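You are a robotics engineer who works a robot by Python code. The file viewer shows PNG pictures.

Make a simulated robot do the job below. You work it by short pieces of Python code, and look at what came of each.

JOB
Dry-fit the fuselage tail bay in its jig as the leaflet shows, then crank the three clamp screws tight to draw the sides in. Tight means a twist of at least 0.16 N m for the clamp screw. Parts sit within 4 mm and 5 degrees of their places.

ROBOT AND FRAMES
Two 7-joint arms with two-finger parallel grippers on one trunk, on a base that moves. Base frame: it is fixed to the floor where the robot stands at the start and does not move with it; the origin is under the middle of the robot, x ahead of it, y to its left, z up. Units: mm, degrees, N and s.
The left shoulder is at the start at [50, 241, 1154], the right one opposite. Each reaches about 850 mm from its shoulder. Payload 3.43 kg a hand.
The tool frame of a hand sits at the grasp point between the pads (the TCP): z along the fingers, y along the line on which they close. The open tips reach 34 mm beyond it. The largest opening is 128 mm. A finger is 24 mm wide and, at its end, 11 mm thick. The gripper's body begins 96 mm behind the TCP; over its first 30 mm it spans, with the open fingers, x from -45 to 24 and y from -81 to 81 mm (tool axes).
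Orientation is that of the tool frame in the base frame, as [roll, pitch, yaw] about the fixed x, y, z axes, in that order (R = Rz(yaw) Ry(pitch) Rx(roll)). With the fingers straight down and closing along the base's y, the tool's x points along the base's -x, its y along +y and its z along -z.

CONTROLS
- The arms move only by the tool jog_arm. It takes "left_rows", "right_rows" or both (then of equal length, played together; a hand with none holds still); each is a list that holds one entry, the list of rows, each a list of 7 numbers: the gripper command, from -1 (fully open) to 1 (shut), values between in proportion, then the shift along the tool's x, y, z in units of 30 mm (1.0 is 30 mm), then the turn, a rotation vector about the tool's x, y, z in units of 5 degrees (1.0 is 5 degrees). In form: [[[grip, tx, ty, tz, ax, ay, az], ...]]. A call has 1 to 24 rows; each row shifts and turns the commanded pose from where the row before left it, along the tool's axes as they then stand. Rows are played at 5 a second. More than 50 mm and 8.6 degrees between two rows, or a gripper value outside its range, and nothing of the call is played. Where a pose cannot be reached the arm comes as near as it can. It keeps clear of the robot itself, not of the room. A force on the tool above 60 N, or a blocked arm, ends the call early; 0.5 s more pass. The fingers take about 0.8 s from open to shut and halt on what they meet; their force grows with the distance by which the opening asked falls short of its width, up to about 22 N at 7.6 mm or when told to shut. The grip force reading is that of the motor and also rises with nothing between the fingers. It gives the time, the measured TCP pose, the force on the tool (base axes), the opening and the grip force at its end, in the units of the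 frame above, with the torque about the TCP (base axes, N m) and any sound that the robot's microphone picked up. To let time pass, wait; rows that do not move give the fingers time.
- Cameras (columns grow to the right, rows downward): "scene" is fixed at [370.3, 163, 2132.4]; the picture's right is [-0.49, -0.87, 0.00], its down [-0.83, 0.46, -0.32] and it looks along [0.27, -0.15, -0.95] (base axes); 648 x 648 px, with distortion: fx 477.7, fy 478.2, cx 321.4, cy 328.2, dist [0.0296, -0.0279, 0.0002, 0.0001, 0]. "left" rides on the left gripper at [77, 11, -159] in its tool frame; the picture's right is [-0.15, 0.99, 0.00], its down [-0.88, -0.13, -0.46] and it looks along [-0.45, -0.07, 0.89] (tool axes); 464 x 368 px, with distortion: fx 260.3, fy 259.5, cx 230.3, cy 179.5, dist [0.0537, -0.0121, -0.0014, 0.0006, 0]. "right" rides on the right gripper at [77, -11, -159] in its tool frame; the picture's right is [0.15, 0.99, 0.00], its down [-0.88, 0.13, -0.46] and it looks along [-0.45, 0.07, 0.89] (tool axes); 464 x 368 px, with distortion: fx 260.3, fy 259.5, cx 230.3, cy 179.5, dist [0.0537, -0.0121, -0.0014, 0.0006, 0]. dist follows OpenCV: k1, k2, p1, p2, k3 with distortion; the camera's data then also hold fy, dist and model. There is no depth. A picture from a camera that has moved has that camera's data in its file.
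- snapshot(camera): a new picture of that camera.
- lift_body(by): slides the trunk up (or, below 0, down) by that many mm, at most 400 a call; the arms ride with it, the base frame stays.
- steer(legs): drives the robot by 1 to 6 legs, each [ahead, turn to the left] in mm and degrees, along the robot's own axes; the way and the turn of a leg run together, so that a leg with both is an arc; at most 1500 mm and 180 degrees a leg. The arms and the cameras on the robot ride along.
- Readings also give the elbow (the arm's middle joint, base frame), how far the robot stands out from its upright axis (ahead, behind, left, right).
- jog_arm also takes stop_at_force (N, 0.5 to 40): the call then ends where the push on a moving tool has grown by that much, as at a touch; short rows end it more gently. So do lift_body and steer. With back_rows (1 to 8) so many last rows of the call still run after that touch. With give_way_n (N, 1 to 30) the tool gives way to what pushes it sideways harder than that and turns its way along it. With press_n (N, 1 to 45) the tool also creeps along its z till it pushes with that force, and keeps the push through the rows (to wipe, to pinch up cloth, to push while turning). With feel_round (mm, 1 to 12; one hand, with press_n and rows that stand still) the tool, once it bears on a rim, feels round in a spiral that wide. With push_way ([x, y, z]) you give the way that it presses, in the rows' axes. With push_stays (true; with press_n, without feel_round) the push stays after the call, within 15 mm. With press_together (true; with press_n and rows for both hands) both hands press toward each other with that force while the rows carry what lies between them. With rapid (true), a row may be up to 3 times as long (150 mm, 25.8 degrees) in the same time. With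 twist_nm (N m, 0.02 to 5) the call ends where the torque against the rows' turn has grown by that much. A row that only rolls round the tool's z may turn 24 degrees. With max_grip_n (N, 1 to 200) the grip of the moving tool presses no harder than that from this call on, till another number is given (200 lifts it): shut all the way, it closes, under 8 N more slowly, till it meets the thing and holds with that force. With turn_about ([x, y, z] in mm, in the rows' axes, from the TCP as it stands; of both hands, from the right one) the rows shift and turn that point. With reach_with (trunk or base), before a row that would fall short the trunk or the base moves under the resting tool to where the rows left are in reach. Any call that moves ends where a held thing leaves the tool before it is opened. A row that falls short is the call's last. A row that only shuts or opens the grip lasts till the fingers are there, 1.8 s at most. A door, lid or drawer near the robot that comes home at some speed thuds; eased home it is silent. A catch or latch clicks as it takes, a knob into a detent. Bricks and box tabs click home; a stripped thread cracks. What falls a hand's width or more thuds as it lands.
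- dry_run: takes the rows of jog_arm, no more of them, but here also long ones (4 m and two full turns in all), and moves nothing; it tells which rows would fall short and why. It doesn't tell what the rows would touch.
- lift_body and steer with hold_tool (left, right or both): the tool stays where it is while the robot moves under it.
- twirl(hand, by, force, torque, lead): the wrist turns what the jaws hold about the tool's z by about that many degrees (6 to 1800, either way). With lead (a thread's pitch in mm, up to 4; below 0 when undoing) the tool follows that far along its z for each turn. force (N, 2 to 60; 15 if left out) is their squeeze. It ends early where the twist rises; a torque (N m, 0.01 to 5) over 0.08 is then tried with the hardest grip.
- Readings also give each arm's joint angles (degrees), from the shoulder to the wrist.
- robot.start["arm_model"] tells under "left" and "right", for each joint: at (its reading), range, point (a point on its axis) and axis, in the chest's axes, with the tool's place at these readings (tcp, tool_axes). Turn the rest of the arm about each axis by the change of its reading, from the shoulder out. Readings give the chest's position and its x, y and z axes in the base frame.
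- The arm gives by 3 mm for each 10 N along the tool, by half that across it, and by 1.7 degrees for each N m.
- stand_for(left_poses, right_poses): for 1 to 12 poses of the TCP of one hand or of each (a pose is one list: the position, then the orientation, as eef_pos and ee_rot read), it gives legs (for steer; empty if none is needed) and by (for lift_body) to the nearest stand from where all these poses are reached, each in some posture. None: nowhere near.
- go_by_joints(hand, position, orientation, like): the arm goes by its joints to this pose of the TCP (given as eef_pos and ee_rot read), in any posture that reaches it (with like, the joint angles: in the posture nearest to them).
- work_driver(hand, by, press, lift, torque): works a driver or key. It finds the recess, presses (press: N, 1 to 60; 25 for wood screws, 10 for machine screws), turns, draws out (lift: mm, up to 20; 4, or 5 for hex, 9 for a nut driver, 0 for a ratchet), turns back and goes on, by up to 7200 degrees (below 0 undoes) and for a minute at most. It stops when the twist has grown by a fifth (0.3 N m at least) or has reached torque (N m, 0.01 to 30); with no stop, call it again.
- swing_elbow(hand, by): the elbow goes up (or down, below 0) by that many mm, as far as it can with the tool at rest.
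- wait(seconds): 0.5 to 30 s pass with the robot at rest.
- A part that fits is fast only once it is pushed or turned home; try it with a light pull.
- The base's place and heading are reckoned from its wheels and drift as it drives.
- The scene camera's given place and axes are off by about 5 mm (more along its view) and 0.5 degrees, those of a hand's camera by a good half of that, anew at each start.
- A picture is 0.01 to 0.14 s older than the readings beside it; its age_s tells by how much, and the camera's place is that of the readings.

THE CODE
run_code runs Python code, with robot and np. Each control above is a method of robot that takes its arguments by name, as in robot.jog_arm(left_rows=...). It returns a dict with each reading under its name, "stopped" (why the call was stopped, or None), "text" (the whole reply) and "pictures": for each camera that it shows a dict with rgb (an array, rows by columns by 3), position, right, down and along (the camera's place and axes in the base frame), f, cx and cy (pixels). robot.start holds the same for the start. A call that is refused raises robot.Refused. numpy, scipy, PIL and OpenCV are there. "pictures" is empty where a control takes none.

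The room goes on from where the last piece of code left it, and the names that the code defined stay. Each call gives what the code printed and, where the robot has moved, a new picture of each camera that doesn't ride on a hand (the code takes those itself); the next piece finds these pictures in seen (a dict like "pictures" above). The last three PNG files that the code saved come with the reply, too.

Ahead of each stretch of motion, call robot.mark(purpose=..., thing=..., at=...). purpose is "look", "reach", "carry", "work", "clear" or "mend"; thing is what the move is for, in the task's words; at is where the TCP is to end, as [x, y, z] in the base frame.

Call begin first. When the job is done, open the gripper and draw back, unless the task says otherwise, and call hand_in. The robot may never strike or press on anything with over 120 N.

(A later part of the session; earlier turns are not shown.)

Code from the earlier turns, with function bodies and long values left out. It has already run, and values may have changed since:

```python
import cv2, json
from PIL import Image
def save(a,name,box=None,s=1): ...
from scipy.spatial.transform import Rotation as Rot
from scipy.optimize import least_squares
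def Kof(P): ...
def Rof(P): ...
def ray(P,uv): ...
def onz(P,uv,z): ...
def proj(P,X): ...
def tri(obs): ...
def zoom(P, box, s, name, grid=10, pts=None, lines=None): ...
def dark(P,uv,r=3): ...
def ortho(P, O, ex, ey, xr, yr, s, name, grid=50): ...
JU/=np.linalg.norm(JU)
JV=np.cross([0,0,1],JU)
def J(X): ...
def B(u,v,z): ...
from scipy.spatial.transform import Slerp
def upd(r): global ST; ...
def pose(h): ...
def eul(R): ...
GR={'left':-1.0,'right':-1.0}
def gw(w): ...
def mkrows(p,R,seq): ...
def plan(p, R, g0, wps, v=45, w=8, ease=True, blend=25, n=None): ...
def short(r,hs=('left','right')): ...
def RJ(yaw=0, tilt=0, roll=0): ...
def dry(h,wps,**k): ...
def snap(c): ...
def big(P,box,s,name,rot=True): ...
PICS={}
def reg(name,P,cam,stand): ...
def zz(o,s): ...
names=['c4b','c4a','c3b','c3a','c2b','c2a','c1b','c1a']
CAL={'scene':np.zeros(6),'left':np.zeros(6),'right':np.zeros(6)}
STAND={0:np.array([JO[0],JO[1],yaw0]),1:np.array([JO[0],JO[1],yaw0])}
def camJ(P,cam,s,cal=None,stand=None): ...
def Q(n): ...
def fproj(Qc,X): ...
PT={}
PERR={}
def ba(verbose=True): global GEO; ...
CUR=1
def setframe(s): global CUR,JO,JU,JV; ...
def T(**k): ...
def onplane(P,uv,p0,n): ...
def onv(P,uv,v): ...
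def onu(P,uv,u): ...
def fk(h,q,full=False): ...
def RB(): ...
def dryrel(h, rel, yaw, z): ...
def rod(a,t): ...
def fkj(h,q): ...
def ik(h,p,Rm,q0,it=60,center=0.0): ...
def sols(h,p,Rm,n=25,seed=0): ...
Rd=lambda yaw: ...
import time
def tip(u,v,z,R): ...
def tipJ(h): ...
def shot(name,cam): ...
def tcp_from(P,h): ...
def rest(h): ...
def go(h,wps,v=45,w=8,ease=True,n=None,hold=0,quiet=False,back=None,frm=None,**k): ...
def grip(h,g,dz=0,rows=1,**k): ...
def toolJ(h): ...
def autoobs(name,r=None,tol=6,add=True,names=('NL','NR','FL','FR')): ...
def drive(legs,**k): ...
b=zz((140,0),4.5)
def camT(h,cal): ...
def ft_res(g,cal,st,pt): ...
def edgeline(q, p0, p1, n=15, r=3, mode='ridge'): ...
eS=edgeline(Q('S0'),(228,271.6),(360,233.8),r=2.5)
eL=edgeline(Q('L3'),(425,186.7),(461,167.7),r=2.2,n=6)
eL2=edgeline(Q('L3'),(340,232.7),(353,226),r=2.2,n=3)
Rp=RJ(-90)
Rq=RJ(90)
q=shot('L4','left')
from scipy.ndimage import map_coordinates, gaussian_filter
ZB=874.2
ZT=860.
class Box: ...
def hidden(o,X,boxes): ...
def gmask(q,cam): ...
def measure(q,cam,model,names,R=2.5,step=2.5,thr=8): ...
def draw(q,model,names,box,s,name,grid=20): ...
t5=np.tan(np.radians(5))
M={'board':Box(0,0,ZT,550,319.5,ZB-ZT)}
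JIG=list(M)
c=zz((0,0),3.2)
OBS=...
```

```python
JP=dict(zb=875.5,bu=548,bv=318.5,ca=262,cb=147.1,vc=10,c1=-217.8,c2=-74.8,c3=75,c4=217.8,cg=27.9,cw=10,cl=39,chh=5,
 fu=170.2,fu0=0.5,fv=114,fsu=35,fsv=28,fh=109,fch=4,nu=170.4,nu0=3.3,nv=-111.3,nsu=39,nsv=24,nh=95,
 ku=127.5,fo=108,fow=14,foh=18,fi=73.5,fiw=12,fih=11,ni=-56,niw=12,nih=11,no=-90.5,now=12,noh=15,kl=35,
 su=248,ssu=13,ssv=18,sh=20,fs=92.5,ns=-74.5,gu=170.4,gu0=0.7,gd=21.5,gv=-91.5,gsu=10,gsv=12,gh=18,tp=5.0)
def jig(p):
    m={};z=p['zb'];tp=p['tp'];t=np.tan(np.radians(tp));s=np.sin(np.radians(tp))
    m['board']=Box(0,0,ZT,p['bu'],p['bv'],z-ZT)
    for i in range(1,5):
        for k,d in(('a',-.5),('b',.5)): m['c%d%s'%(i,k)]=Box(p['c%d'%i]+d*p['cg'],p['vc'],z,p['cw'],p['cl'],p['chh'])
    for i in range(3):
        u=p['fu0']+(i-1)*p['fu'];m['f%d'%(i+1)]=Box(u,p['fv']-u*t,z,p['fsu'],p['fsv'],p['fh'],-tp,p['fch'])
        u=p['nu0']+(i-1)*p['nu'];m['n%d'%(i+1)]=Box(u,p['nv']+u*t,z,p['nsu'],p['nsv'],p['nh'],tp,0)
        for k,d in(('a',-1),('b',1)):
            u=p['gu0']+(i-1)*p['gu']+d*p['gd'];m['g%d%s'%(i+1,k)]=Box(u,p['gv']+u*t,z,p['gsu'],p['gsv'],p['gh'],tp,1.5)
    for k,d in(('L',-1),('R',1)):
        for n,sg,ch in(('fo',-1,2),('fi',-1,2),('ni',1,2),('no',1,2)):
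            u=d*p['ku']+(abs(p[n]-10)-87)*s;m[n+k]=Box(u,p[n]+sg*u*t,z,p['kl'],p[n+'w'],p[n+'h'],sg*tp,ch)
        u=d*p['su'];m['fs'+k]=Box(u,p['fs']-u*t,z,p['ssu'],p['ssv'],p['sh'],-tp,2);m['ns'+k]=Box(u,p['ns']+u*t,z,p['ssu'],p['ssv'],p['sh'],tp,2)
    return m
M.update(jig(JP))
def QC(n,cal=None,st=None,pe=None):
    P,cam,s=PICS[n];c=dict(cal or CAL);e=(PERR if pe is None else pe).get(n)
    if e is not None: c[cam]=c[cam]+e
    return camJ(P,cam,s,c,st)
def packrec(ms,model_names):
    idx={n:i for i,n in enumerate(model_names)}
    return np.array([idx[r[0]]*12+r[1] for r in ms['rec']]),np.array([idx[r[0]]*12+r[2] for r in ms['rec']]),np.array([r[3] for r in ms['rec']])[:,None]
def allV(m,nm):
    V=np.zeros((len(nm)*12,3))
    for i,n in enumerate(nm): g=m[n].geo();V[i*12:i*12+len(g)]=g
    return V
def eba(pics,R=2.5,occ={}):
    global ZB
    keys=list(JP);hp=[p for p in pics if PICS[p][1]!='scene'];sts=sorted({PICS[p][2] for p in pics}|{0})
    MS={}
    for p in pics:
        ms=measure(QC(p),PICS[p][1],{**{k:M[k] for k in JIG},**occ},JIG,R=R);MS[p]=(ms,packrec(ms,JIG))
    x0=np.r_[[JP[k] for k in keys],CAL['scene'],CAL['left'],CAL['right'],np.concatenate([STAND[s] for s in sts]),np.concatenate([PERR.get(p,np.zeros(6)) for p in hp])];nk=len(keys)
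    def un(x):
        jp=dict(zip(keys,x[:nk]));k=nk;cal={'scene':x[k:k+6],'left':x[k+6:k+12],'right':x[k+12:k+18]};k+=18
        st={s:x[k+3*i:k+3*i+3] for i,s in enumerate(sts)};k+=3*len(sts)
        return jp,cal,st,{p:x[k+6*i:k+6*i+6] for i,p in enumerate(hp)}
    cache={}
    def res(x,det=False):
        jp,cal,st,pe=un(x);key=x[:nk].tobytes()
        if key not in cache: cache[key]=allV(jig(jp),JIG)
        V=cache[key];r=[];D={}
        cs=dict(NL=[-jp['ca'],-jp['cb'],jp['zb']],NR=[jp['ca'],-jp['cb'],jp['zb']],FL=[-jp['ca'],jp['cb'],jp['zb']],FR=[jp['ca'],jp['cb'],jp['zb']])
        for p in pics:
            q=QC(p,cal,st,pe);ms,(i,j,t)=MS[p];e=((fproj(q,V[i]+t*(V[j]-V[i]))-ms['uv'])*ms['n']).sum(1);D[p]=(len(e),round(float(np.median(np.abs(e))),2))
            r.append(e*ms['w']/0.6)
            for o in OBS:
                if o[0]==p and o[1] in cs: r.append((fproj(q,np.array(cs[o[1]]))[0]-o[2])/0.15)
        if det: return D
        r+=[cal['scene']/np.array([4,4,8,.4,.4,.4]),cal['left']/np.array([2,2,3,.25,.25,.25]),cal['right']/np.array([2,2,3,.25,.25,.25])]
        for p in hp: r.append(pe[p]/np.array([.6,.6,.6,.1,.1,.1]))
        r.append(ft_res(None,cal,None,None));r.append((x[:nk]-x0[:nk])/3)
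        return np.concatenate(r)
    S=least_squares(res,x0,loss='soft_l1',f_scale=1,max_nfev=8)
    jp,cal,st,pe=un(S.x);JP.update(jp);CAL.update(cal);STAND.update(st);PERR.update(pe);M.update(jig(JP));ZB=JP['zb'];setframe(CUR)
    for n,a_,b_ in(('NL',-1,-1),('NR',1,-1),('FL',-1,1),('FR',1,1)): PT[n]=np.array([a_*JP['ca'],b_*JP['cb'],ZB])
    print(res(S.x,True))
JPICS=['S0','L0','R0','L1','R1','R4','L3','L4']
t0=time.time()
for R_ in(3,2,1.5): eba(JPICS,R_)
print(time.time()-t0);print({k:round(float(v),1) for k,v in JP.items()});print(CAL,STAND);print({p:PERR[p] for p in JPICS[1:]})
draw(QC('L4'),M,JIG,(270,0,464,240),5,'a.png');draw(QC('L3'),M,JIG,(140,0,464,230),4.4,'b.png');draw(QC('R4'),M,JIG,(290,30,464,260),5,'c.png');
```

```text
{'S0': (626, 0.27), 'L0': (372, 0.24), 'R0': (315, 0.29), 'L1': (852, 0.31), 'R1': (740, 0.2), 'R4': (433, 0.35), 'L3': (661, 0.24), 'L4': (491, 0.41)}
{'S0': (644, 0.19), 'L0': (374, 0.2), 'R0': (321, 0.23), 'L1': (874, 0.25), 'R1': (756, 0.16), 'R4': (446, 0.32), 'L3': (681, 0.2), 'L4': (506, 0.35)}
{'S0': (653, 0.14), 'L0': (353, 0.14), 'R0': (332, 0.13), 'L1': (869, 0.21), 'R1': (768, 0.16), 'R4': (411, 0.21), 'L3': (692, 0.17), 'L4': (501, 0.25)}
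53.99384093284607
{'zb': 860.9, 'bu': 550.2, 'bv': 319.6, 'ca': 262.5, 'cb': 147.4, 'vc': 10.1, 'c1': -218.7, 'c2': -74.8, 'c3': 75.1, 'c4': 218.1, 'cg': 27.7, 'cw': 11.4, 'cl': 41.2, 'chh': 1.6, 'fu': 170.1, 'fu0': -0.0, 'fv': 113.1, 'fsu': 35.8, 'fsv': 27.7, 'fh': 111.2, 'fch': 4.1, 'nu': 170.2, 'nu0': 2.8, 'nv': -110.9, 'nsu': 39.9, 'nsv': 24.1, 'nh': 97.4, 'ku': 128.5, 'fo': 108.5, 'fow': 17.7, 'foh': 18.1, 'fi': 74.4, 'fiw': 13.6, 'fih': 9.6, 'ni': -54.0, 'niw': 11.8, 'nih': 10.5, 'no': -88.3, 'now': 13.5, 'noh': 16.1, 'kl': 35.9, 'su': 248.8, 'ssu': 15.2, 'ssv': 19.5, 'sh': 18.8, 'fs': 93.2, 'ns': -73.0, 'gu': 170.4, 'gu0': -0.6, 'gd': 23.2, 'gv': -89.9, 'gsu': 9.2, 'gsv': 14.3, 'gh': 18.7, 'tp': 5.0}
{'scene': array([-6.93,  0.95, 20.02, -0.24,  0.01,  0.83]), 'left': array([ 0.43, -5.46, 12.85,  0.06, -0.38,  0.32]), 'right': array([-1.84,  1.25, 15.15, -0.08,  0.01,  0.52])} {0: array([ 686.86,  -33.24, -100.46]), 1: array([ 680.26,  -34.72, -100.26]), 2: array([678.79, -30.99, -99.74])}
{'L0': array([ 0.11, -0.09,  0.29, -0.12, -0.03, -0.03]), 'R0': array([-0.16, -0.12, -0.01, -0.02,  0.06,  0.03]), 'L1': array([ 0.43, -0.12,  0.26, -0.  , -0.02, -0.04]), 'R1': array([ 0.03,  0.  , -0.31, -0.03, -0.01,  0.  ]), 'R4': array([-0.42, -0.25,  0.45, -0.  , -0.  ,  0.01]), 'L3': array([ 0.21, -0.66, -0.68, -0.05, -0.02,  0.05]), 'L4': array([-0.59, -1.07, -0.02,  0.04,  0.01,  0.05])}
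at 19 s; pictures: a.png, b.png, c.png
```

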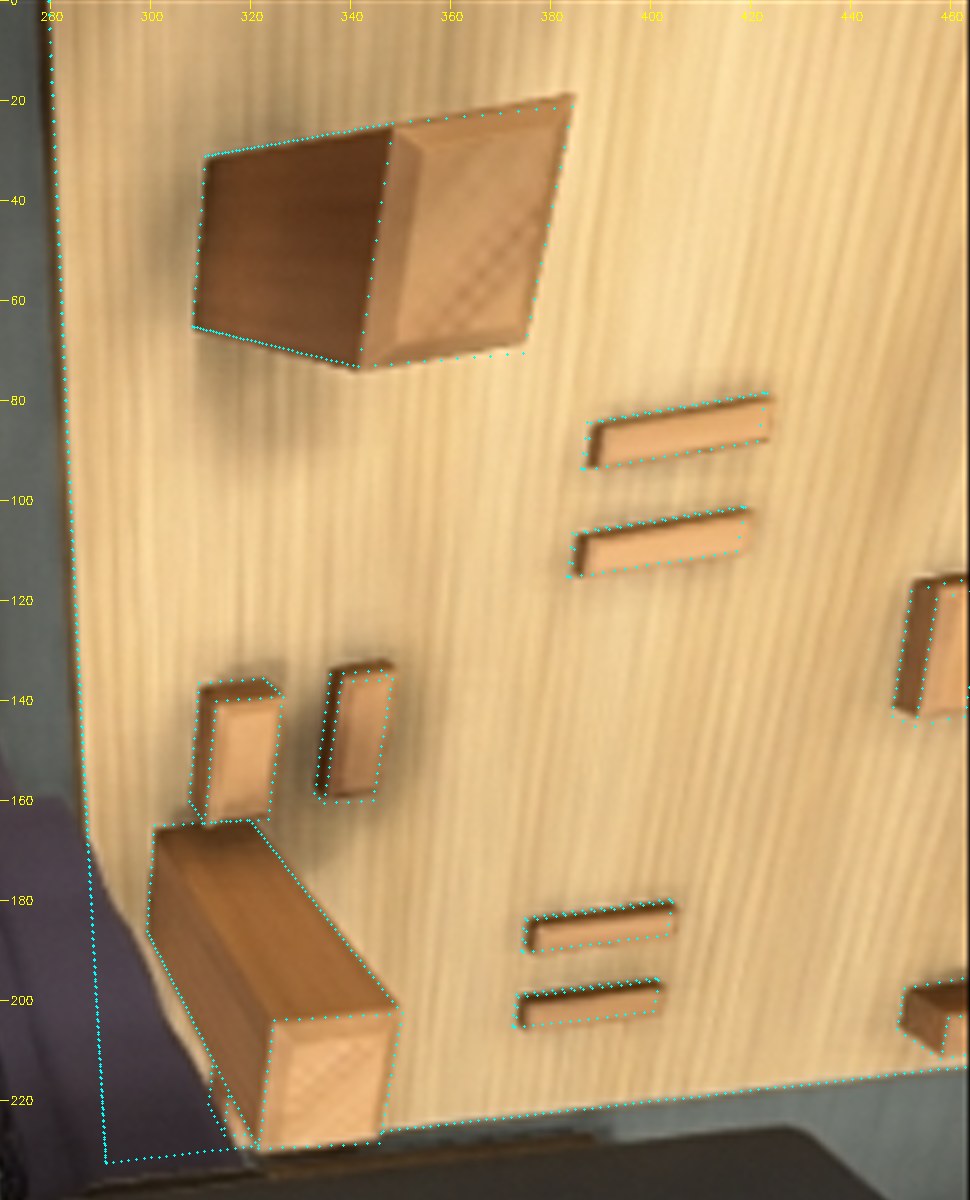

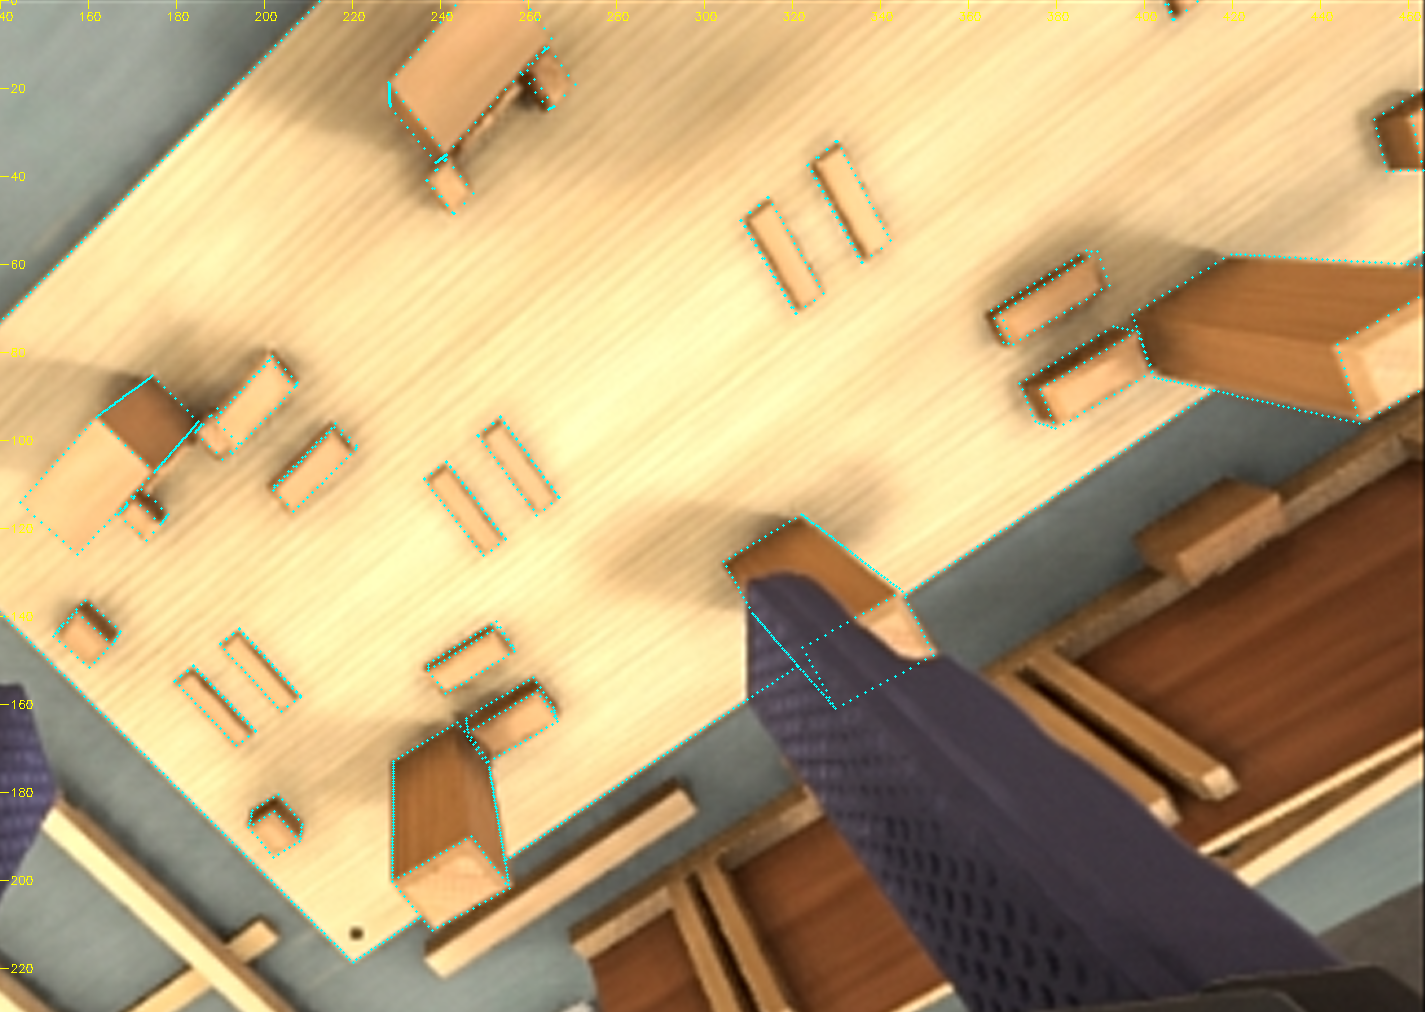

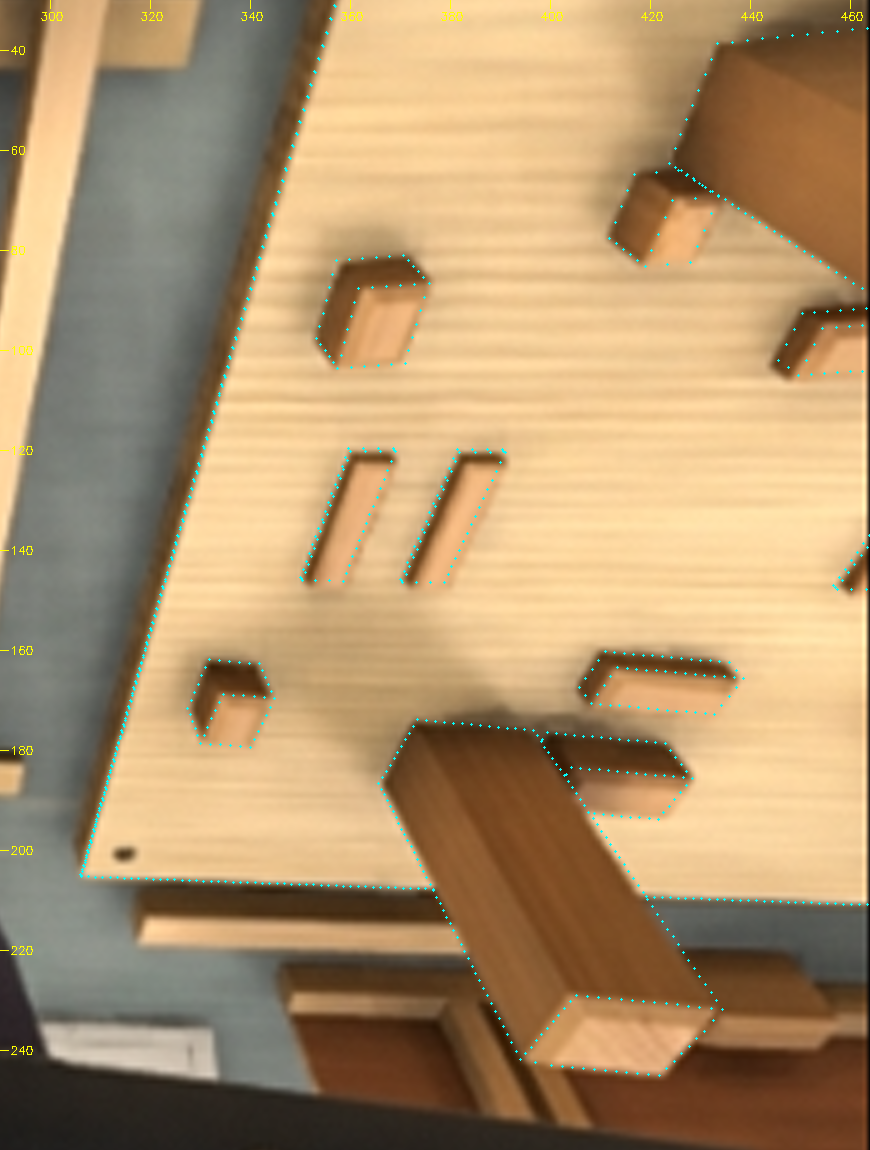

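```python
def _edges(s,o):
    N,D=s.planes();fr=N@o-D>0;E={};F=s.topo();V=s.geo()
    for k,f in enumerate(F):
        for i in range(4): E.setdefault(tuple(sorted((f[i],f[(i+1)%4]))),[]).append(k)
    out=[];s.pol={}
    side=lambda k:abs(N[k][2])<0.4
    for e,(a,b) in E.items():
        if fr[a]!=fr[b] or (fr[a] and fr[b] and side(a)!=side(b)):
            if getattr(s,'nobase',False) and min(e)<4: continue
            out.append(e)
            dk=[k for k in(a,b) if fr[k] and side(k)]
            if dk and getattr(s,'usepol',True): s.pol[e]=V[F[dk[0]]].mean(0)   # a point on the dark face
    return out
Box.edges=_edges
def measure(q,cam,model,names,R=2.5,step=2.5,thr=8):
    o=q['position'];m=gmask(q,cam);H,W=m.shape;img=q['rgb'].astype(float);recs=[];dk=[]
    for n in names:
        bx=model[n];V=bx.geo()
        for e in bx.edges(o):
            a,b=V[e[0]],V[e[1]];L3=np.linalg.norm(b-a);dist=np.linalg.norm(np.linspace(a,b,9)-o,axis=1).min();Lp=L3*q['f']/dist
            if min((a-o)@q['along'],(b-o)@q['along'])>40: Lp=min(Lp*1.5,np.linalg.norm(np.diff(fproj(q,V[list(e)]),axis=0)))
            if Lp<4: continue
            k=int(min(max(1,(Lp-3)//step),60));ts=(1.5+(np.arange(k)+.5)*(Lp-3)/k)/Lp
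            recs+=[(n,e[0],e[1],t) for t in ts];dk+=[bx.pol.get(e,np.full(3,np.nan))]*k
    if not recs: return None
    Vs={n:model[n].geo() for n in names}
    A=np.array([Vs[n][i] for n,i,j,t in recs]);Bv=np.array([Vs[n][j] for n,i,j,t in recs]);t=np.array([r[3] for r in recs])[:,None];X=A+t*(Bv-A)
    Xc=(X-o)@np.array([q['right'],q['down'],q['along']]).T
    uv=fproj(q,X);ok=(Xc[:,2]>30)&(uv[:,0]>2)&(uv[:,0]<W-3)&(uv[:,1]>2)&(uv[:,1]<H-3)&((Xc[:,0]**2+Xc[:,1]**2)<1.6*Xc[:,2]**2)
    ok[ok]&=m[uv[ok,1].round().astype(int),uv[ok,0].round().astype(int)]==0
    ok[ok]&=~hidden(o,X[ok],model.values())
    idx=np.where(ok)[0]
    if len(idx)==0: return None
    X=X[idx];uv=uv[idx];dv=(Bv-A)[idx];dk=np.array(dk)[idx];tg=fproj(q,X+dv/np.linalg.norm(dv,axis=1)[:,None]*.2)-uv;tg/=np.linalg.norm(tg,axis=1)[:,None];nn=np.c_[-tg[:,1],tg[:,0]]
    has=~np.isnan(dk[:,0]);dd=np.where(has[:,None],dk-X,1.);dd/=np.linalg.norm(dd,axis=1)[:,None];pol=np.sign(((fproj(q,X+.5*dd)-uv)*nn).sum(1))*has
    s=np.arange(-R-.5,R+.51,.125);pr=0
    if '_sp' not in q['_c']: 
        from scipy.ndimage import spline_filter
        q['_c']['_sp']=[spline_filter(img[...,c],3,mode='nearest') for c in range(3)]
    for a in(-1,0,1):
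        P=uv[:,None,:]+a*tg[:,None,:]+s[None,:,None]*nn[:,None,:]
        pr=pr+np.stack([map_coordinates(q['_c']['_sp'][c],[P[...,1],P[...,0]],order=3,mode='nearest',prefilter=False) for c in range(3)],-1)/3
    dG=pr[:,8:]-pr[:,:-8];G=np.linalg.norm(dG,axis=2);ss=s[4:-4]
    okp=(dG[...,1]+dG[...,2])*pol[:,None]<=0
    Gw=G*np.exp(-0.5*(ss/(R*1.0))**2);pk=np.zeros_like(G,bool);pk[:,1:-1]=(G[:,1:-1]>=G[:,2:])&(G[:,1:-1]>=G[:,:-2]);pk&=okp;k=(Gw*pk).argmax(1);g=(G*pk)[np.arange(len(k)),k]
    good=g>thr*1.7
    if not good.any(): return None
    return dict(rec=[recs[i] for i in idx[good]],X=X[good],uv=(uv+ss[k][:,None]*nn)[good],n=nn[good],w=np.clip(g[good]/60,0.25,1),off=ss[k][good])
def reg(name,P,cam,stand): P['_c']={};PICS[name]=(P,cam,stand);return P
for n in PICS: PICS[n][0]['_c']={}
_jig=jig
def jig(p):
    m=_jig(p);m['board'].nobase=True;return m
rob=lambda e,c=1.0:e/np.sqrt(np.sqrt(1+(e/c)**2))
def eba(pics,R=2.5,occ={},fix=()):
    global ZB
    keys=[k for k in JP if k not in fix];hp=[p for p in pics if PICS[p][1]!='scene'];sts=sorted({PICS[p][2] for p in pics}|{0})
    MS={}
    for p in pics:
        ms=measure(QC(p),PICS[p][1],{**{k:M[k] for k in JIG},**occ.get(p,{})},JIG,R=R);MS[p]=(ms,packrec(ms,JIG))
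    x0=np.r_[[JP[k] for k in keys],CAL['scene'],CAL['left'],CAL['right'],np.concatenate([STAND[s] for s in sts]),np.concatenate([PERR.get(p,np.zeros(6)) for p in hp])];nk=len(keys)
    def un(x):
        jp={**JP,**dict(zip(keys,x[:nk]))};k=nk;cal={'scene':x[k:k+6],'left':x[k+6:k+12],'right':x[k+12:k+18]};k+=18
        st={s:x[k+3*i:k+3*i+3] for i,s in enumerate(sts)};k+=3*len(sts)
        return jp,cal,st,{p:x[k+6*i:k+6*i+6] for i,p in enumerate(hp)}
    cache={}
    def res(x,det=False):
        jp,cal,st,pe=un(x);key=x[:nk].tobytes()
        if key not in cache: cache[key]=allV(jig(jp),JIG)
        V=cache[key];r=[];D={}
        cs=dict(NL=[-jp['ca'],-jp['cb'],jp['zb']],NR=[jp['ca'],-jp['cb'],jp['zb']],FL=[-jp['ca'],jp['cb'],jp['zb']],FR=[jp['ca'],jp['cb'],jp['zb']])
        for p in pics:
            q=QC(p,cal,st,pe);ms,(i,j,t)=MS[p];e=((fproj(q,V[i]+t*(V[j]-V[i]))-ms['uv'])*ms['n']).sum(1);D[p]=(len(e),round(float(np.median(np.abs(e))),2))
            r.append(rob(e,0.4)*ms['w']/1.0)
            for o in OBS:
                if o[0]==p and o[1] in cs: r.append((fproj(q,np.array(cs[o[1]]))[0]-o[2])/0.15)
        if det: return D
        r+=[cal['scene']/np.array([4,4,8,.4,.4,.4]),cal['left']/np.array([2,2,2.5,.25,.25,.25]),cal['right']/np.array([2,2,2.5,.25,.25,.25])]
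        for p in hp: r.append(pe[p]/np.array([.6,.6,.6,.1,.1,.1]))
        r.append(ft_res(None,cal,None,None));r.append((x[:nk]-x0[:nk])/3)
        return np.concatenate(r)
    S=least_squares(res,x0,max_nfev=6)
    jp,cal,st,pe=un(S.x);JP.update(jp);CAL.update(cal);STAND.update(st);PERR.update(pe);M.update(jig(JP));ZB=JP['zb'];setframe(CUR)
    for n,a_,b_ in(('NL',-1,-1),('NR',1,-1),('FL',-1,1),('FR',1,1)): PT[n]=np.array([a_*JP['ca'],b_*JP['cb'],ZB])
    print(res(S.x,True))
CAL.update(scene=np.array([-2.11,.76,7.39,-.34,.05,.27]),left=np.array([.35,-1.84,-.43,.13,-.27,-.13]),right=np.array([-1.31,2.56,1.22,.03,.15,.16]))
STAND.update({0:np.array([683.09,-34.78,-101.05]),1:np.array([676.83,-34.18,-100.65]),2:np.array([678.08,-30.96,-100.29])})
JP.update(zb=875.5,chh=5.5,cw=10,cl=40,fih=12,nih=12);M.update(jig(JP))
for R_ in(2.5,1.5,1.2): eba(JPICS,R_)
print({k:round(float(v),1) for k,v in JP.items()});print(CAL,STAND);print({p:PERR[p] for p in JPICS[1:]})
draw(QC('L4'),M,JIG,(270,0,464,240),5,'a.png');draw(QC('R4'),M,JIG,(290,30,464,260),5,'c.png');
```

```text
{'S0': (576, 0.19), 'L0': (323, 0.13), 'R0': (272, 0.23), 'L1': (846, 0.2), 'R1': (684, 0.18), 'R4': (359, 0.22), 'L3': (668, 0.2), 'L4': (478, 0.24)}
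{'S0': (566, 0.14), 'L0': (318, 0.13), 'R0': (269, 0.23), 'L1': (827, 0.19), 'R1': (680, 0.16), 'R4': (366, 0.17), 'L3': (655, 0.15), 'L4': (469, 0.23)}
{'S0': (556, 0.18), 'L0': (316, 0.16), 'R0': (266, 0.19), 'L1': (820, 0.19), 'R1': (656, 0.18), 'R4': (358, 0.19), 'L3': (638, 0.18), 'L4': (468, 0.21)}
{'zb': 875.5, 'bu': 549.6, 'bv': 319.1, 'ca': 262.2, 'cb': 147.1, 'vc': 10.1, 'c1': -218.1, 'c2': -74.7, 'c3': 75.3, 'c4': 218.1, 'cg': 27.5, 'cw': 10.5, 'cl': 39.4, 'chh': 6.9, 'fu': 169.6, 'fu0': 0.2, 'fv': 112.9, 'fsu': 36.0, 'fsv': 27.8, 'fh': 110.0, 'fch': 3.0, 'nu': 170.1, 'nu0': 3.2, 'nv': -110.9, 'nsu': 39.9, 'nsv': 23.8, 'nh': 97.1, 'ku': 128.0, 'fo': 108.2, 'fow': 17.5, 'foh': 18.3, 'fi': 74.2, 'fiw': 13.5, 'fih': 10.2, 'ni': -54.8, 'niw': 13.4, 'nih': 11.8, 'no': -89.2, 'now': 14.7, 'noh': 18.6, 'kl': 35.3, 'su': 248.5, 'ssu': 15.2, 'ssv': 19.2, 'sh': 18.7, 'fs': 93.0, 'ns': -73.1, 'gu': 170.0, 'gu0': -0.3, 'gd': 23.3, 'gv': -89.9, 'gsu': 9.5, 'gsv': 14.9, 'gh': 18.8, 'tp': 5.0}
{'scene': array([-3.38,  0.14,  7.08, -0.29, -0.04,  0.18]), 'left': array([ 1.2 , -1.53, -0.75,  0.05, -0.18, -0.2 ]), 'right': array([-1.3 ,  2.73,  0.62, -0.04,  0.2 ,  0.07])} {0: array([ 682.15,  -35.34, -101.11]), 1: array([ 676.07,  -34.27, -100.77]), 2: array([ 677.96,  -29.79, -100.33])}
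{'L0': array([-0.02, -0.09,  0.22, -0.03, -0.  , -0.08]), 'R0': array([-0.03, -0.06, -0.02, -0.03, -0.  ,  0.07]), 'L1': array([-0.22, -0.08,  0.06,  0.  ,  0.03,  0.01]), 'R1': array([ 0.42, -0.35, -0.21, -0.07, -0.06, -0.02]), 'R4': array([-0.16,  0.51,  0.25,  0.08,  0.06, -0.04]), 'L3': array([-0.12, -0.22, -0.31, -0.04,  0.01,  0.04]), 'L4': array([-0.35, -0.06, -0.04,  0.05,  0.03, -0.  ])}
at 19 s; pictures: a.png, c.png
```

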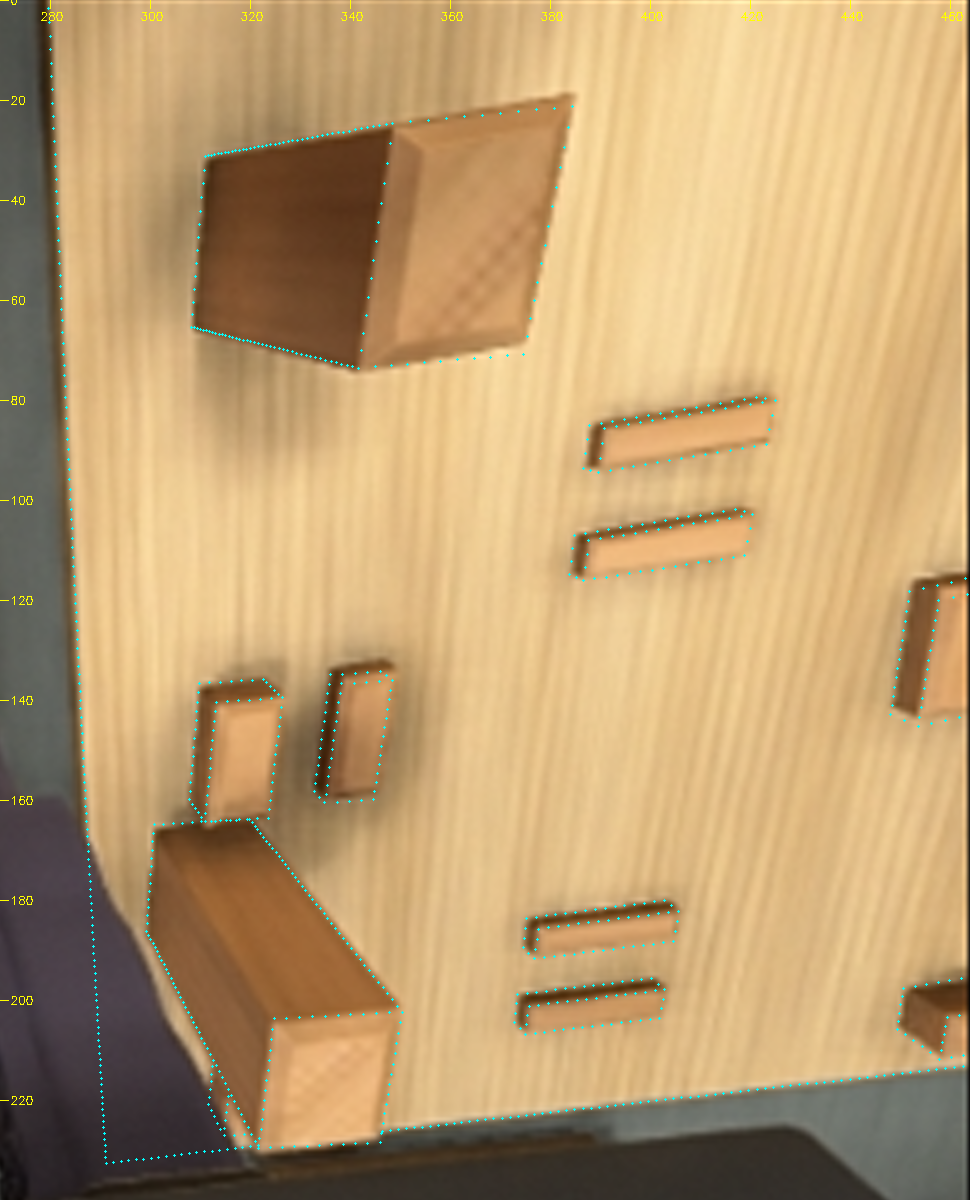

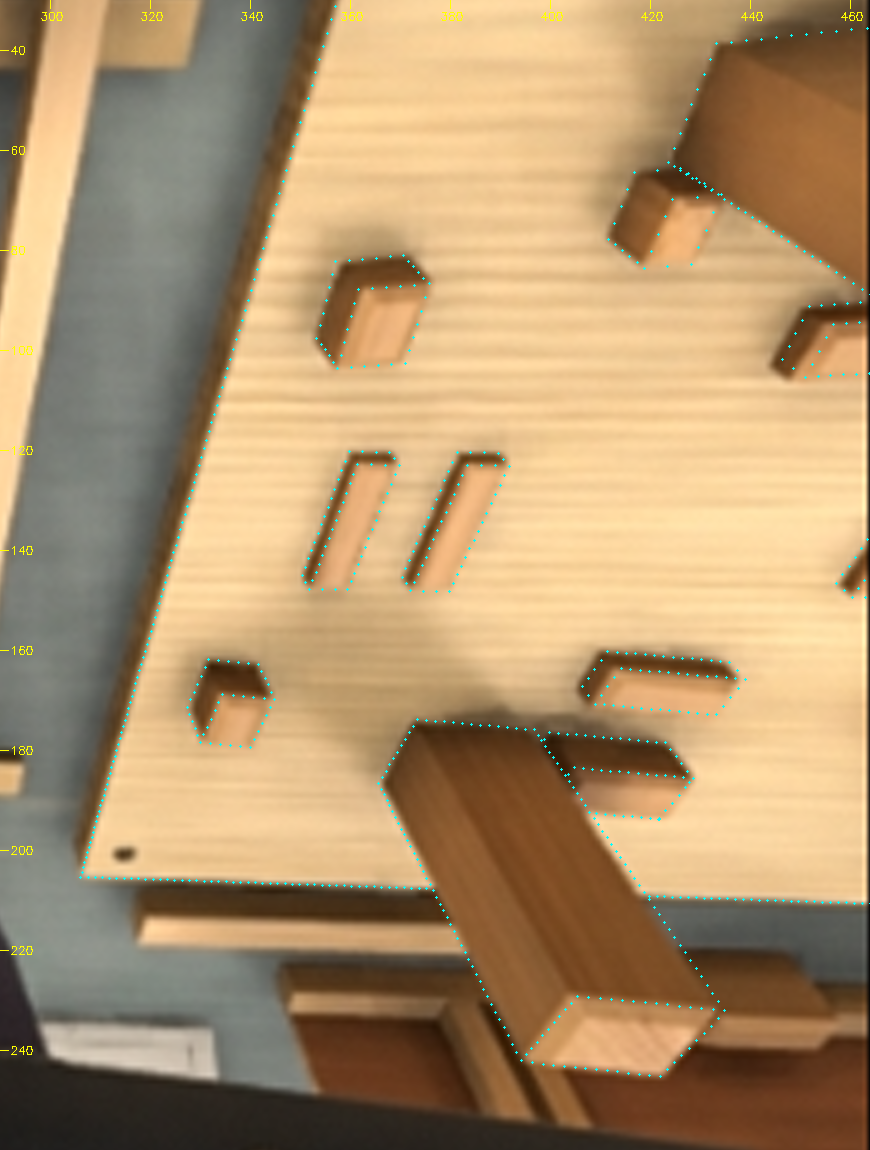

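```python
def side(p,pre='S'):
    # u,v: middle of the outer face; yaw 0: inner face toward -v
    Rz=rod([0,0,1],np.radians(p['yaw']));Rl=rod([1.,0,0],np.radians(p.get('lean',0)))@rod([0,1.,0],np.radians(p.get('pit',0)));m={}
    def bx(s,t,z,su,sv,h,ch=0,pol=False):
        c=Rz@Rl@np.array([s,t,z])+[p['u'],p['v'],p['z']];b=Box(*c,su,sv,h,p['yaw'],ch,R=Rl);b.usepol=pol;return b
    m[pre+'p']=bx(0,-p['t']/2,0,p['L'],p['t'],p['H'],pol=True);m[pre+'p'].nobase=True
    m[pre+'l']=bx(0,-p['t']-p['d']/2,0,p['L'],p['d'],p['hl'])
    for i in(-1,0,1):
        for k in(-1,1):
            m[pre+'g%d%d'%(i+1,k>0)]=bx(p['g0']+i*p['gs']+k*p['gp']/2,-p['t']-p['gd']/2,p['hl'],p['gw'],p['gd'],p['gh']-p['hl'],ch=1.5);m[pre+'g%d%d'%(i+1,k>0)].nobase=True
    return m
def fitpart(build,p,free,pics,Rs=(3,2,1.3),occ=None,sig=None,use=None,cams=None):
    p=dict(p);p0=dict(p)
    for R_ in Rs:
        m=build(p);nm=[n for n in m if use is None or use(n)];MS=[]
        for n in pics:
            q=cams[n] if cams else QC(n);ms=measure(q,PICS[n][1],{**(M if occ is None else occ),**m},nm,R=R_)
            if ms: MS.append((n,q,ms,packrec(ms,nm)))
        def res(x,det=False):
            V=allV(build({**p,**dict(zip(free,x))}),nm);r=[];D={}
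            for n,q,ms,(i,j,t) in MS:
                e=((fproj(q,V[i]+t*(V[j]-V[i]))-ms['uv'])*ms['n']).sum(1);r.append(rob(e,0.4)*ms['w']/0.8);D[n]=(len(e),round(float(np.median(np.abs(e))),2))
            if det: return D
            r.append(np.array([(xx-p0[k])/(sig or {}).get(k,5) for k,xx in zip(free,x)]));return np.concatenate(r)
        S=least_squares(res,[p[k] for k in free],max_nfev=10);p.update(zip(free,S.x))
    sd=np.sqrt(np.diag(np.linalg.inv(S.jac.T@S.jac)))
    print(res(S.x,True));print(' '.join('%s=%.2f(%.2f)'%(k,p[k],s) for k,s in zip(free,sd)));return p
SP=dict(u=-59.5,v=239,z=860.3,yaw=0,lean=0,L=481,t=5,H=147,d=12,hl=12,g0=0,gs=170.3,gp=20,gw=10,gd=12,gh=133)
HOLD={'h%d%d'%(i,k):Box(u,v,860,40,17,23) for i,u in enumerate((-145,26)) for k,v in enumerate((213,248))}
SP=fitpart(side,SP,['u','v','yaw','lean','L','t','H','d','hl','g0','gs','gp','gw','gd','gh'],['S0','L1','R1','R4','L3','L4'],occ={**M,**HOLD})
m={**M,**side(SP)};nm=list(side(SP))
draw(QC('L4'),m,nm,(180,0,290,250),4.5,'a.png');draw(QC('L3'),m,nm,(260,90,464,245),6,'b.png');draw(QC('S0'),m,nm,(180,220,380,315),7,'c.png');
```

```text
{'S0': (259, 0.14), 'L1': (119, 0.3), 'R1': (84, 0.25), 'R4': (32, 0.18), 'L3': (123, 0.19), 'L4': (185, 0.15)}
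u=-59.54(1.05) v=239.53(0.35) yaw=-0.06(0.04) lean=0.06(0.13) L=482.48(2.00) t=4.06(0.18) H=147.14(0.35) d=12.22(0.29) hl=12.58(0.36) g0=0.43(1.10) gs=170.81(0.69) gp=20.35(0.52) gw=8.20(0.50) gd=12.18(0.44) gh=132.62(0.94)
at 19 s; pictures: a.png, b.png, c.png
```

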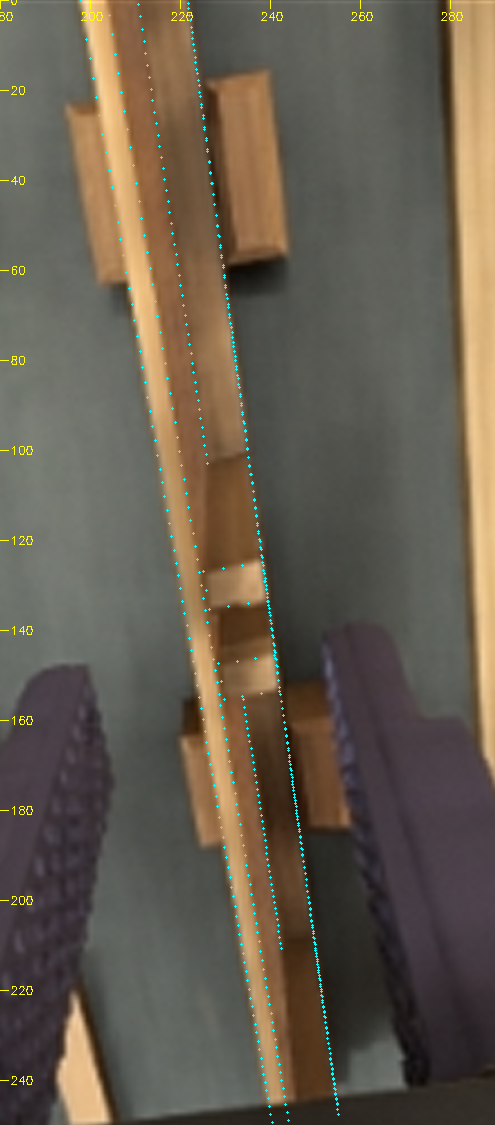

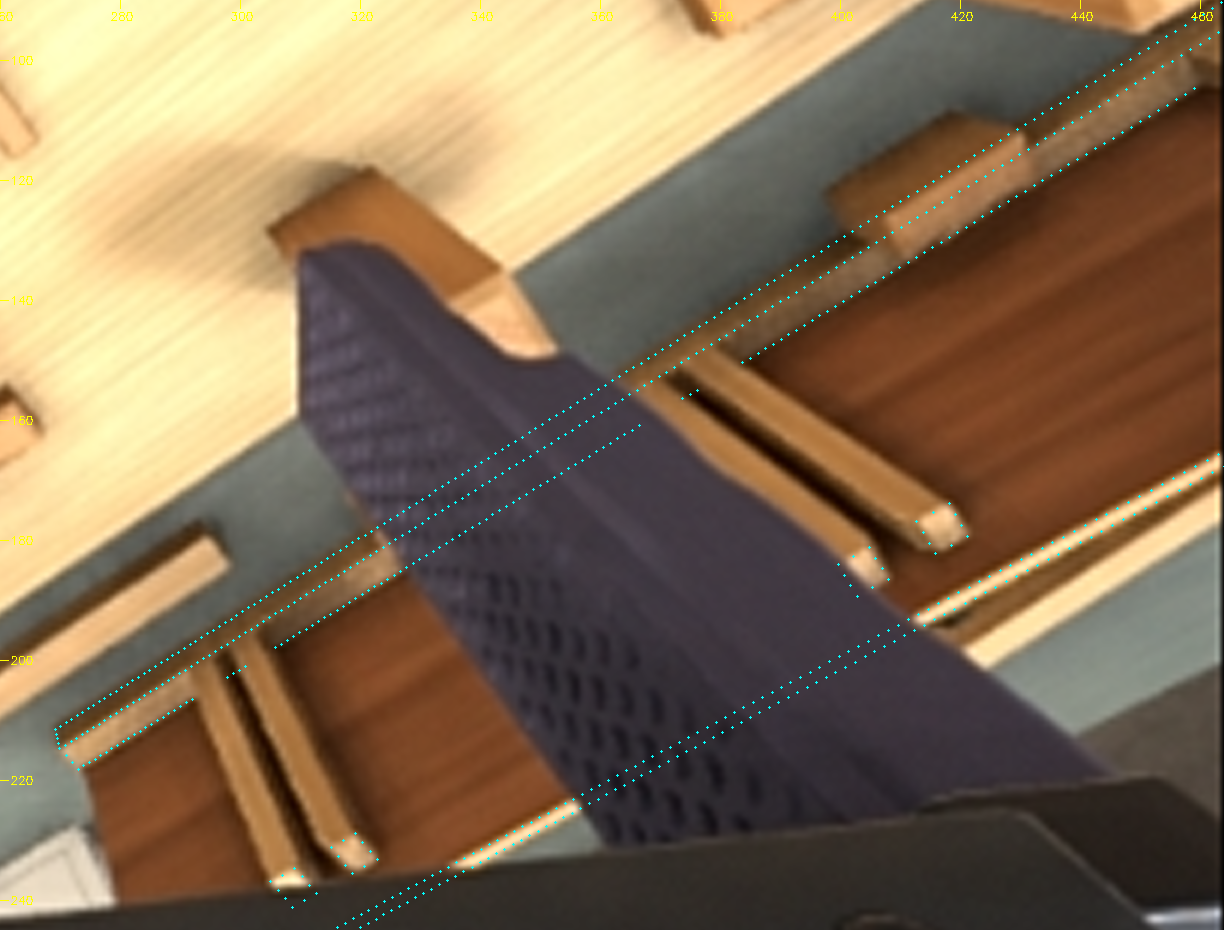

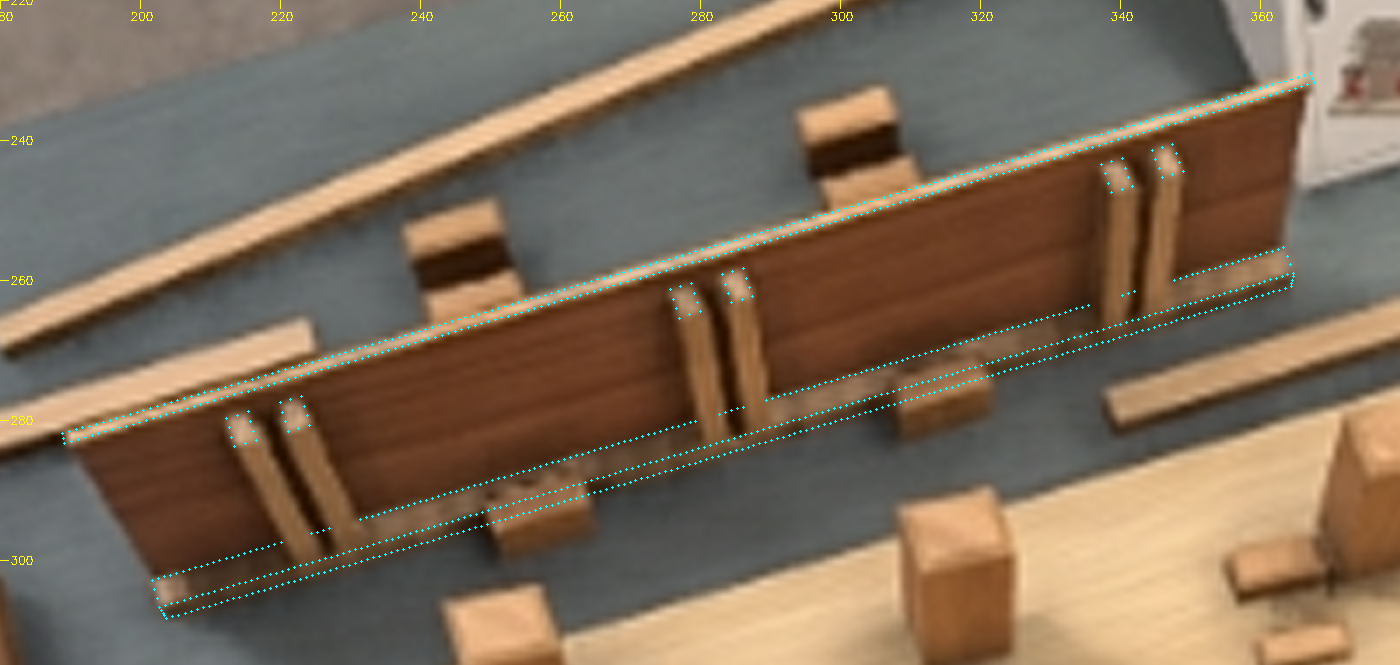

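```python
def _edges2(s,o):
    N,D=s.planes();fr=N@o-D>0;E={};F=s.topo();V=s.geo()
    for k,f in enumerate(F):
        for i in range(4): E.setdefault(tuple(sorted((f[i],f[(i+1)%4]))),[]).append(k)
    out=[];s.pol={};sd=lambda k:abs(N[k][2])<0.4
    for e,(a,b) in E.items():
        if fr[a]!=fr[b] or (fr[a] and fr[b] and sd(a)!=sd(b)):
            if getattr(s,'nobase',False) and max(e)<4: continue
            out.append(e);dk=[k for k in(a,b) if fr[k] and sd(k)]
            if dk and getattr(s,'usepol',True): s.pol[e]=V[F[dk[0]]].mean(0)
    return out
Box.edges=_edges2
def toolQ(q,h):
    c=camT(h,CAL[h]);Rm=Rof(q).T@Rof(c);return q['position']-Rm@c['position'],Rm
def loc(name,names=None,Rs=(3,1.8,1.2),sp=1.2,sr=0.2,occ=None,quiet=False):
    P,cam,s=PICS[name];names=names or JIG;e=PERR.get(name,np.zeros(6))
    for R_ in Rs:
        ms=measure(QC(name,pe={name:e}),cam,occ or M,names,R=R_)
        if ms is None: print('no edges');return np.zeros(3)
        def res(x):
            q=QC(name,pe={name:x});r=[rob(((fproj(q,ms['X'])-ms['uv'])*ms['n']).sum(1),0.4)*ms['w'],x/np.array([sp]*3+[sr]*3)]
            for o in OBS:
                if o[0]==name and o[1] in('NL','NR','FL','FR'): r.append((fproj(q,PT[o[1]])[0]-o[2])/0.15)
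            return np.concatenate(r)
        e=least_squares(res,e,max_nfev=10).x
    PERR[name]=e;q=QC(name);er=((fproj(q,ms['X'])-ms['uv'])*ms['n']).sum(1)
    if cam=='scene': print(name,len(er),np.median(np.abs(er)),e);return
    p1,R1=toolQ(q,cam);p0,R0=toolQ(Q(name),cam);d=p1+34*R1[:,2]-p0-34*R0[:,2]
    if not quiet: print(name,'n',len(er),'med %.2f'%np.median(np.abs(er)),'true tip',p1+34*R1[:,2],'true-reckoned',d,'rot',np.degrees(Rot.from_matrix(R1@R0.T).as_rotvec()))
    return d
d=loc('L4')
Rq=RJ(90-0.06)
r=go('left',[(tip(-59.3-d[0],231.4-d[1],977.5-d[2],Rq),Rq,gw(34))],v=14)
q=shot('L5','left');d=loc('L5')
draw(QC('L5'),m,nm,(150,0,330,250),4,'a.png');
```

```text
L4 n 467 med 0.20 true tip [ -57.67  234.53 1035.28] true-reckoned [0.09 0.44 0.06] rot [ 0.04  0.08 -0.02]
t=21.1 stopped=None
 left J=[ -60.99  228.71 1011.2 ] rot=[-179.8, -0.2, -100.4] F=[0.1, 0.2, -0.2] T=[0.0, -0.01, 0.0] w=39.1 gf=0.1 q=[117.1, 49.6, -122.6, 58.6, -69.6, 89.4, -55.6] 
  tip [-59.87 230.28 977.08] err [-0.56 -0.82 -0.36] rot [-0.17 -0.22 -0.05] settle [ 1.04  1.43 -0.12] cmd-meas before [-1.79 -0.23 -0.22]
   ["left joints allow a turn about the tool's z of: [110.0, -230.0]"]
L5 n 414 med 0.24 true tip [-59.08 229.96 977.18] true-reckoned [ 0.79 -0.32  0.1 ] rot [-0.05 -0.01 -0.03]
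at 21 s; pictures: scene, a.png
```

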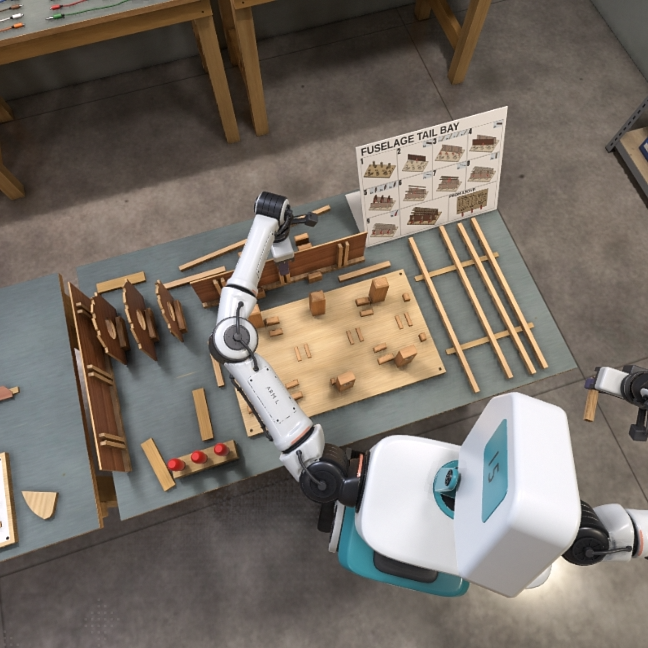

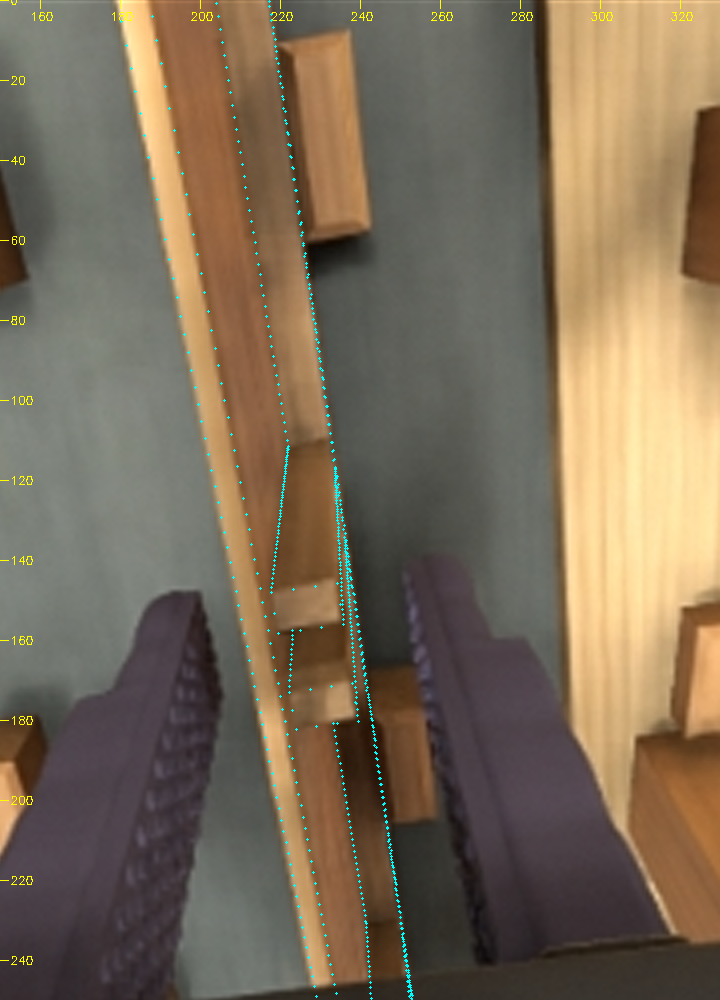

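```python
def dB(du,dv,dz): return du*JU+dv*JV+np.array([0,0,dz])
def grip(h,g,d=None,rows=1,**k):
    p,R=rest(h);rr=[]
    if d is not None: rr=[[g]+[float(x) for x in R.inv().apply(dB(*d))/30]+[0,0,0]]
    rr+=[[g,0,0,0,0,0,0]]*rows
    r=upd(robot.jog_arm(**{h+'_rows':[rr]},**k));GR[h]=g;print(short(r,(h,)),'tip',tipJ(h));return r
grip('left',1.0,d=(-0.2,1.2,0))
shot('L6','left');d=loc('L6')
robot.mark(purpose='carry',thing='far side panel',at=list(tip(0,90.3,993,RJ(85))))
p,R=rest('left')
go('left',[(p+[0,0,45],R)],v=16,hold=2)
shot('L7','left');d=loc('L7')
def inhand(name,h,build,p,free,Rs=(4,2.5,1.3),**k):
    return fitpart(build,p,free,[name],Rs=Rs,**k)
SP.update(L=480,gw=9.5,gp=20,g0=0)
p7=inhand('L7','left',side,{**SP,'z':SP['z']+45,'pit':0},['u','v','z','yaw','lean','pit'],sig=dict(z=1,pit=0.5))
draw(QC('L7'),{**M,**side(p7)},nm,(150,0,330,250),4,'a.png');
```

```text
t=21.6 stopped=None
 left J=[ -60.67  231.41 1011.4 ] rot=[179.9, 0.0, -100.4] F=[-0.9, -0.2, 0.6] T=[0.07, 0.15, 0.0] w=15.6 gf=22.0 q=[116.6, 49.1, -122.5, 57.3, -69.3, 89.7, -56.3] tip [-60.67 231.35 977.4 ]
L6 n 432 med 0.23 true tip [-59.23 231.38 976.76] true-reckoned [0.6  0.63 0.59] rot [-0.07  0.11 -0.11]
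t=23.0 stopped=None
 left J=[ -60.8   233.21 1058.3 ] rot=[-179.7, -0.1, -100.3] F=[0.1, -0.3, -2.4] T=[0.03, 0.01, 0.01] w=15.6 gf=22.1 q=[119.8, 46.6, -120.9, 52.6, -69.3, 95.5, -58.0] 
  tip [ -60.46  233.57 1023.62] err [-0.63  2.71  2.45] rot [-0.02 -0.17  0.  ] settle [ 0.23  0.22 -0.69] cmd-meas before [0.55 0.24 1.27]
   ["left joints allow a turn about the tool's z of: [110.0, -230.0]"]
L7 n 443 med 0.24 true tip [ -59.32  233.01 1024.2 ] true-reckoned [ 1.14 -0.56  0.59] rot [-0.01  0.03  0.02]
{'L7': (78, 0.46)}
u=-58.53(1.24) v=244.59(0.41) z=905.34(0.98) yaw=-1.75(0.20) lean=1.64(0.19) pit=0.09(0.48)
at 23 s; pictures: scene, a.png
```

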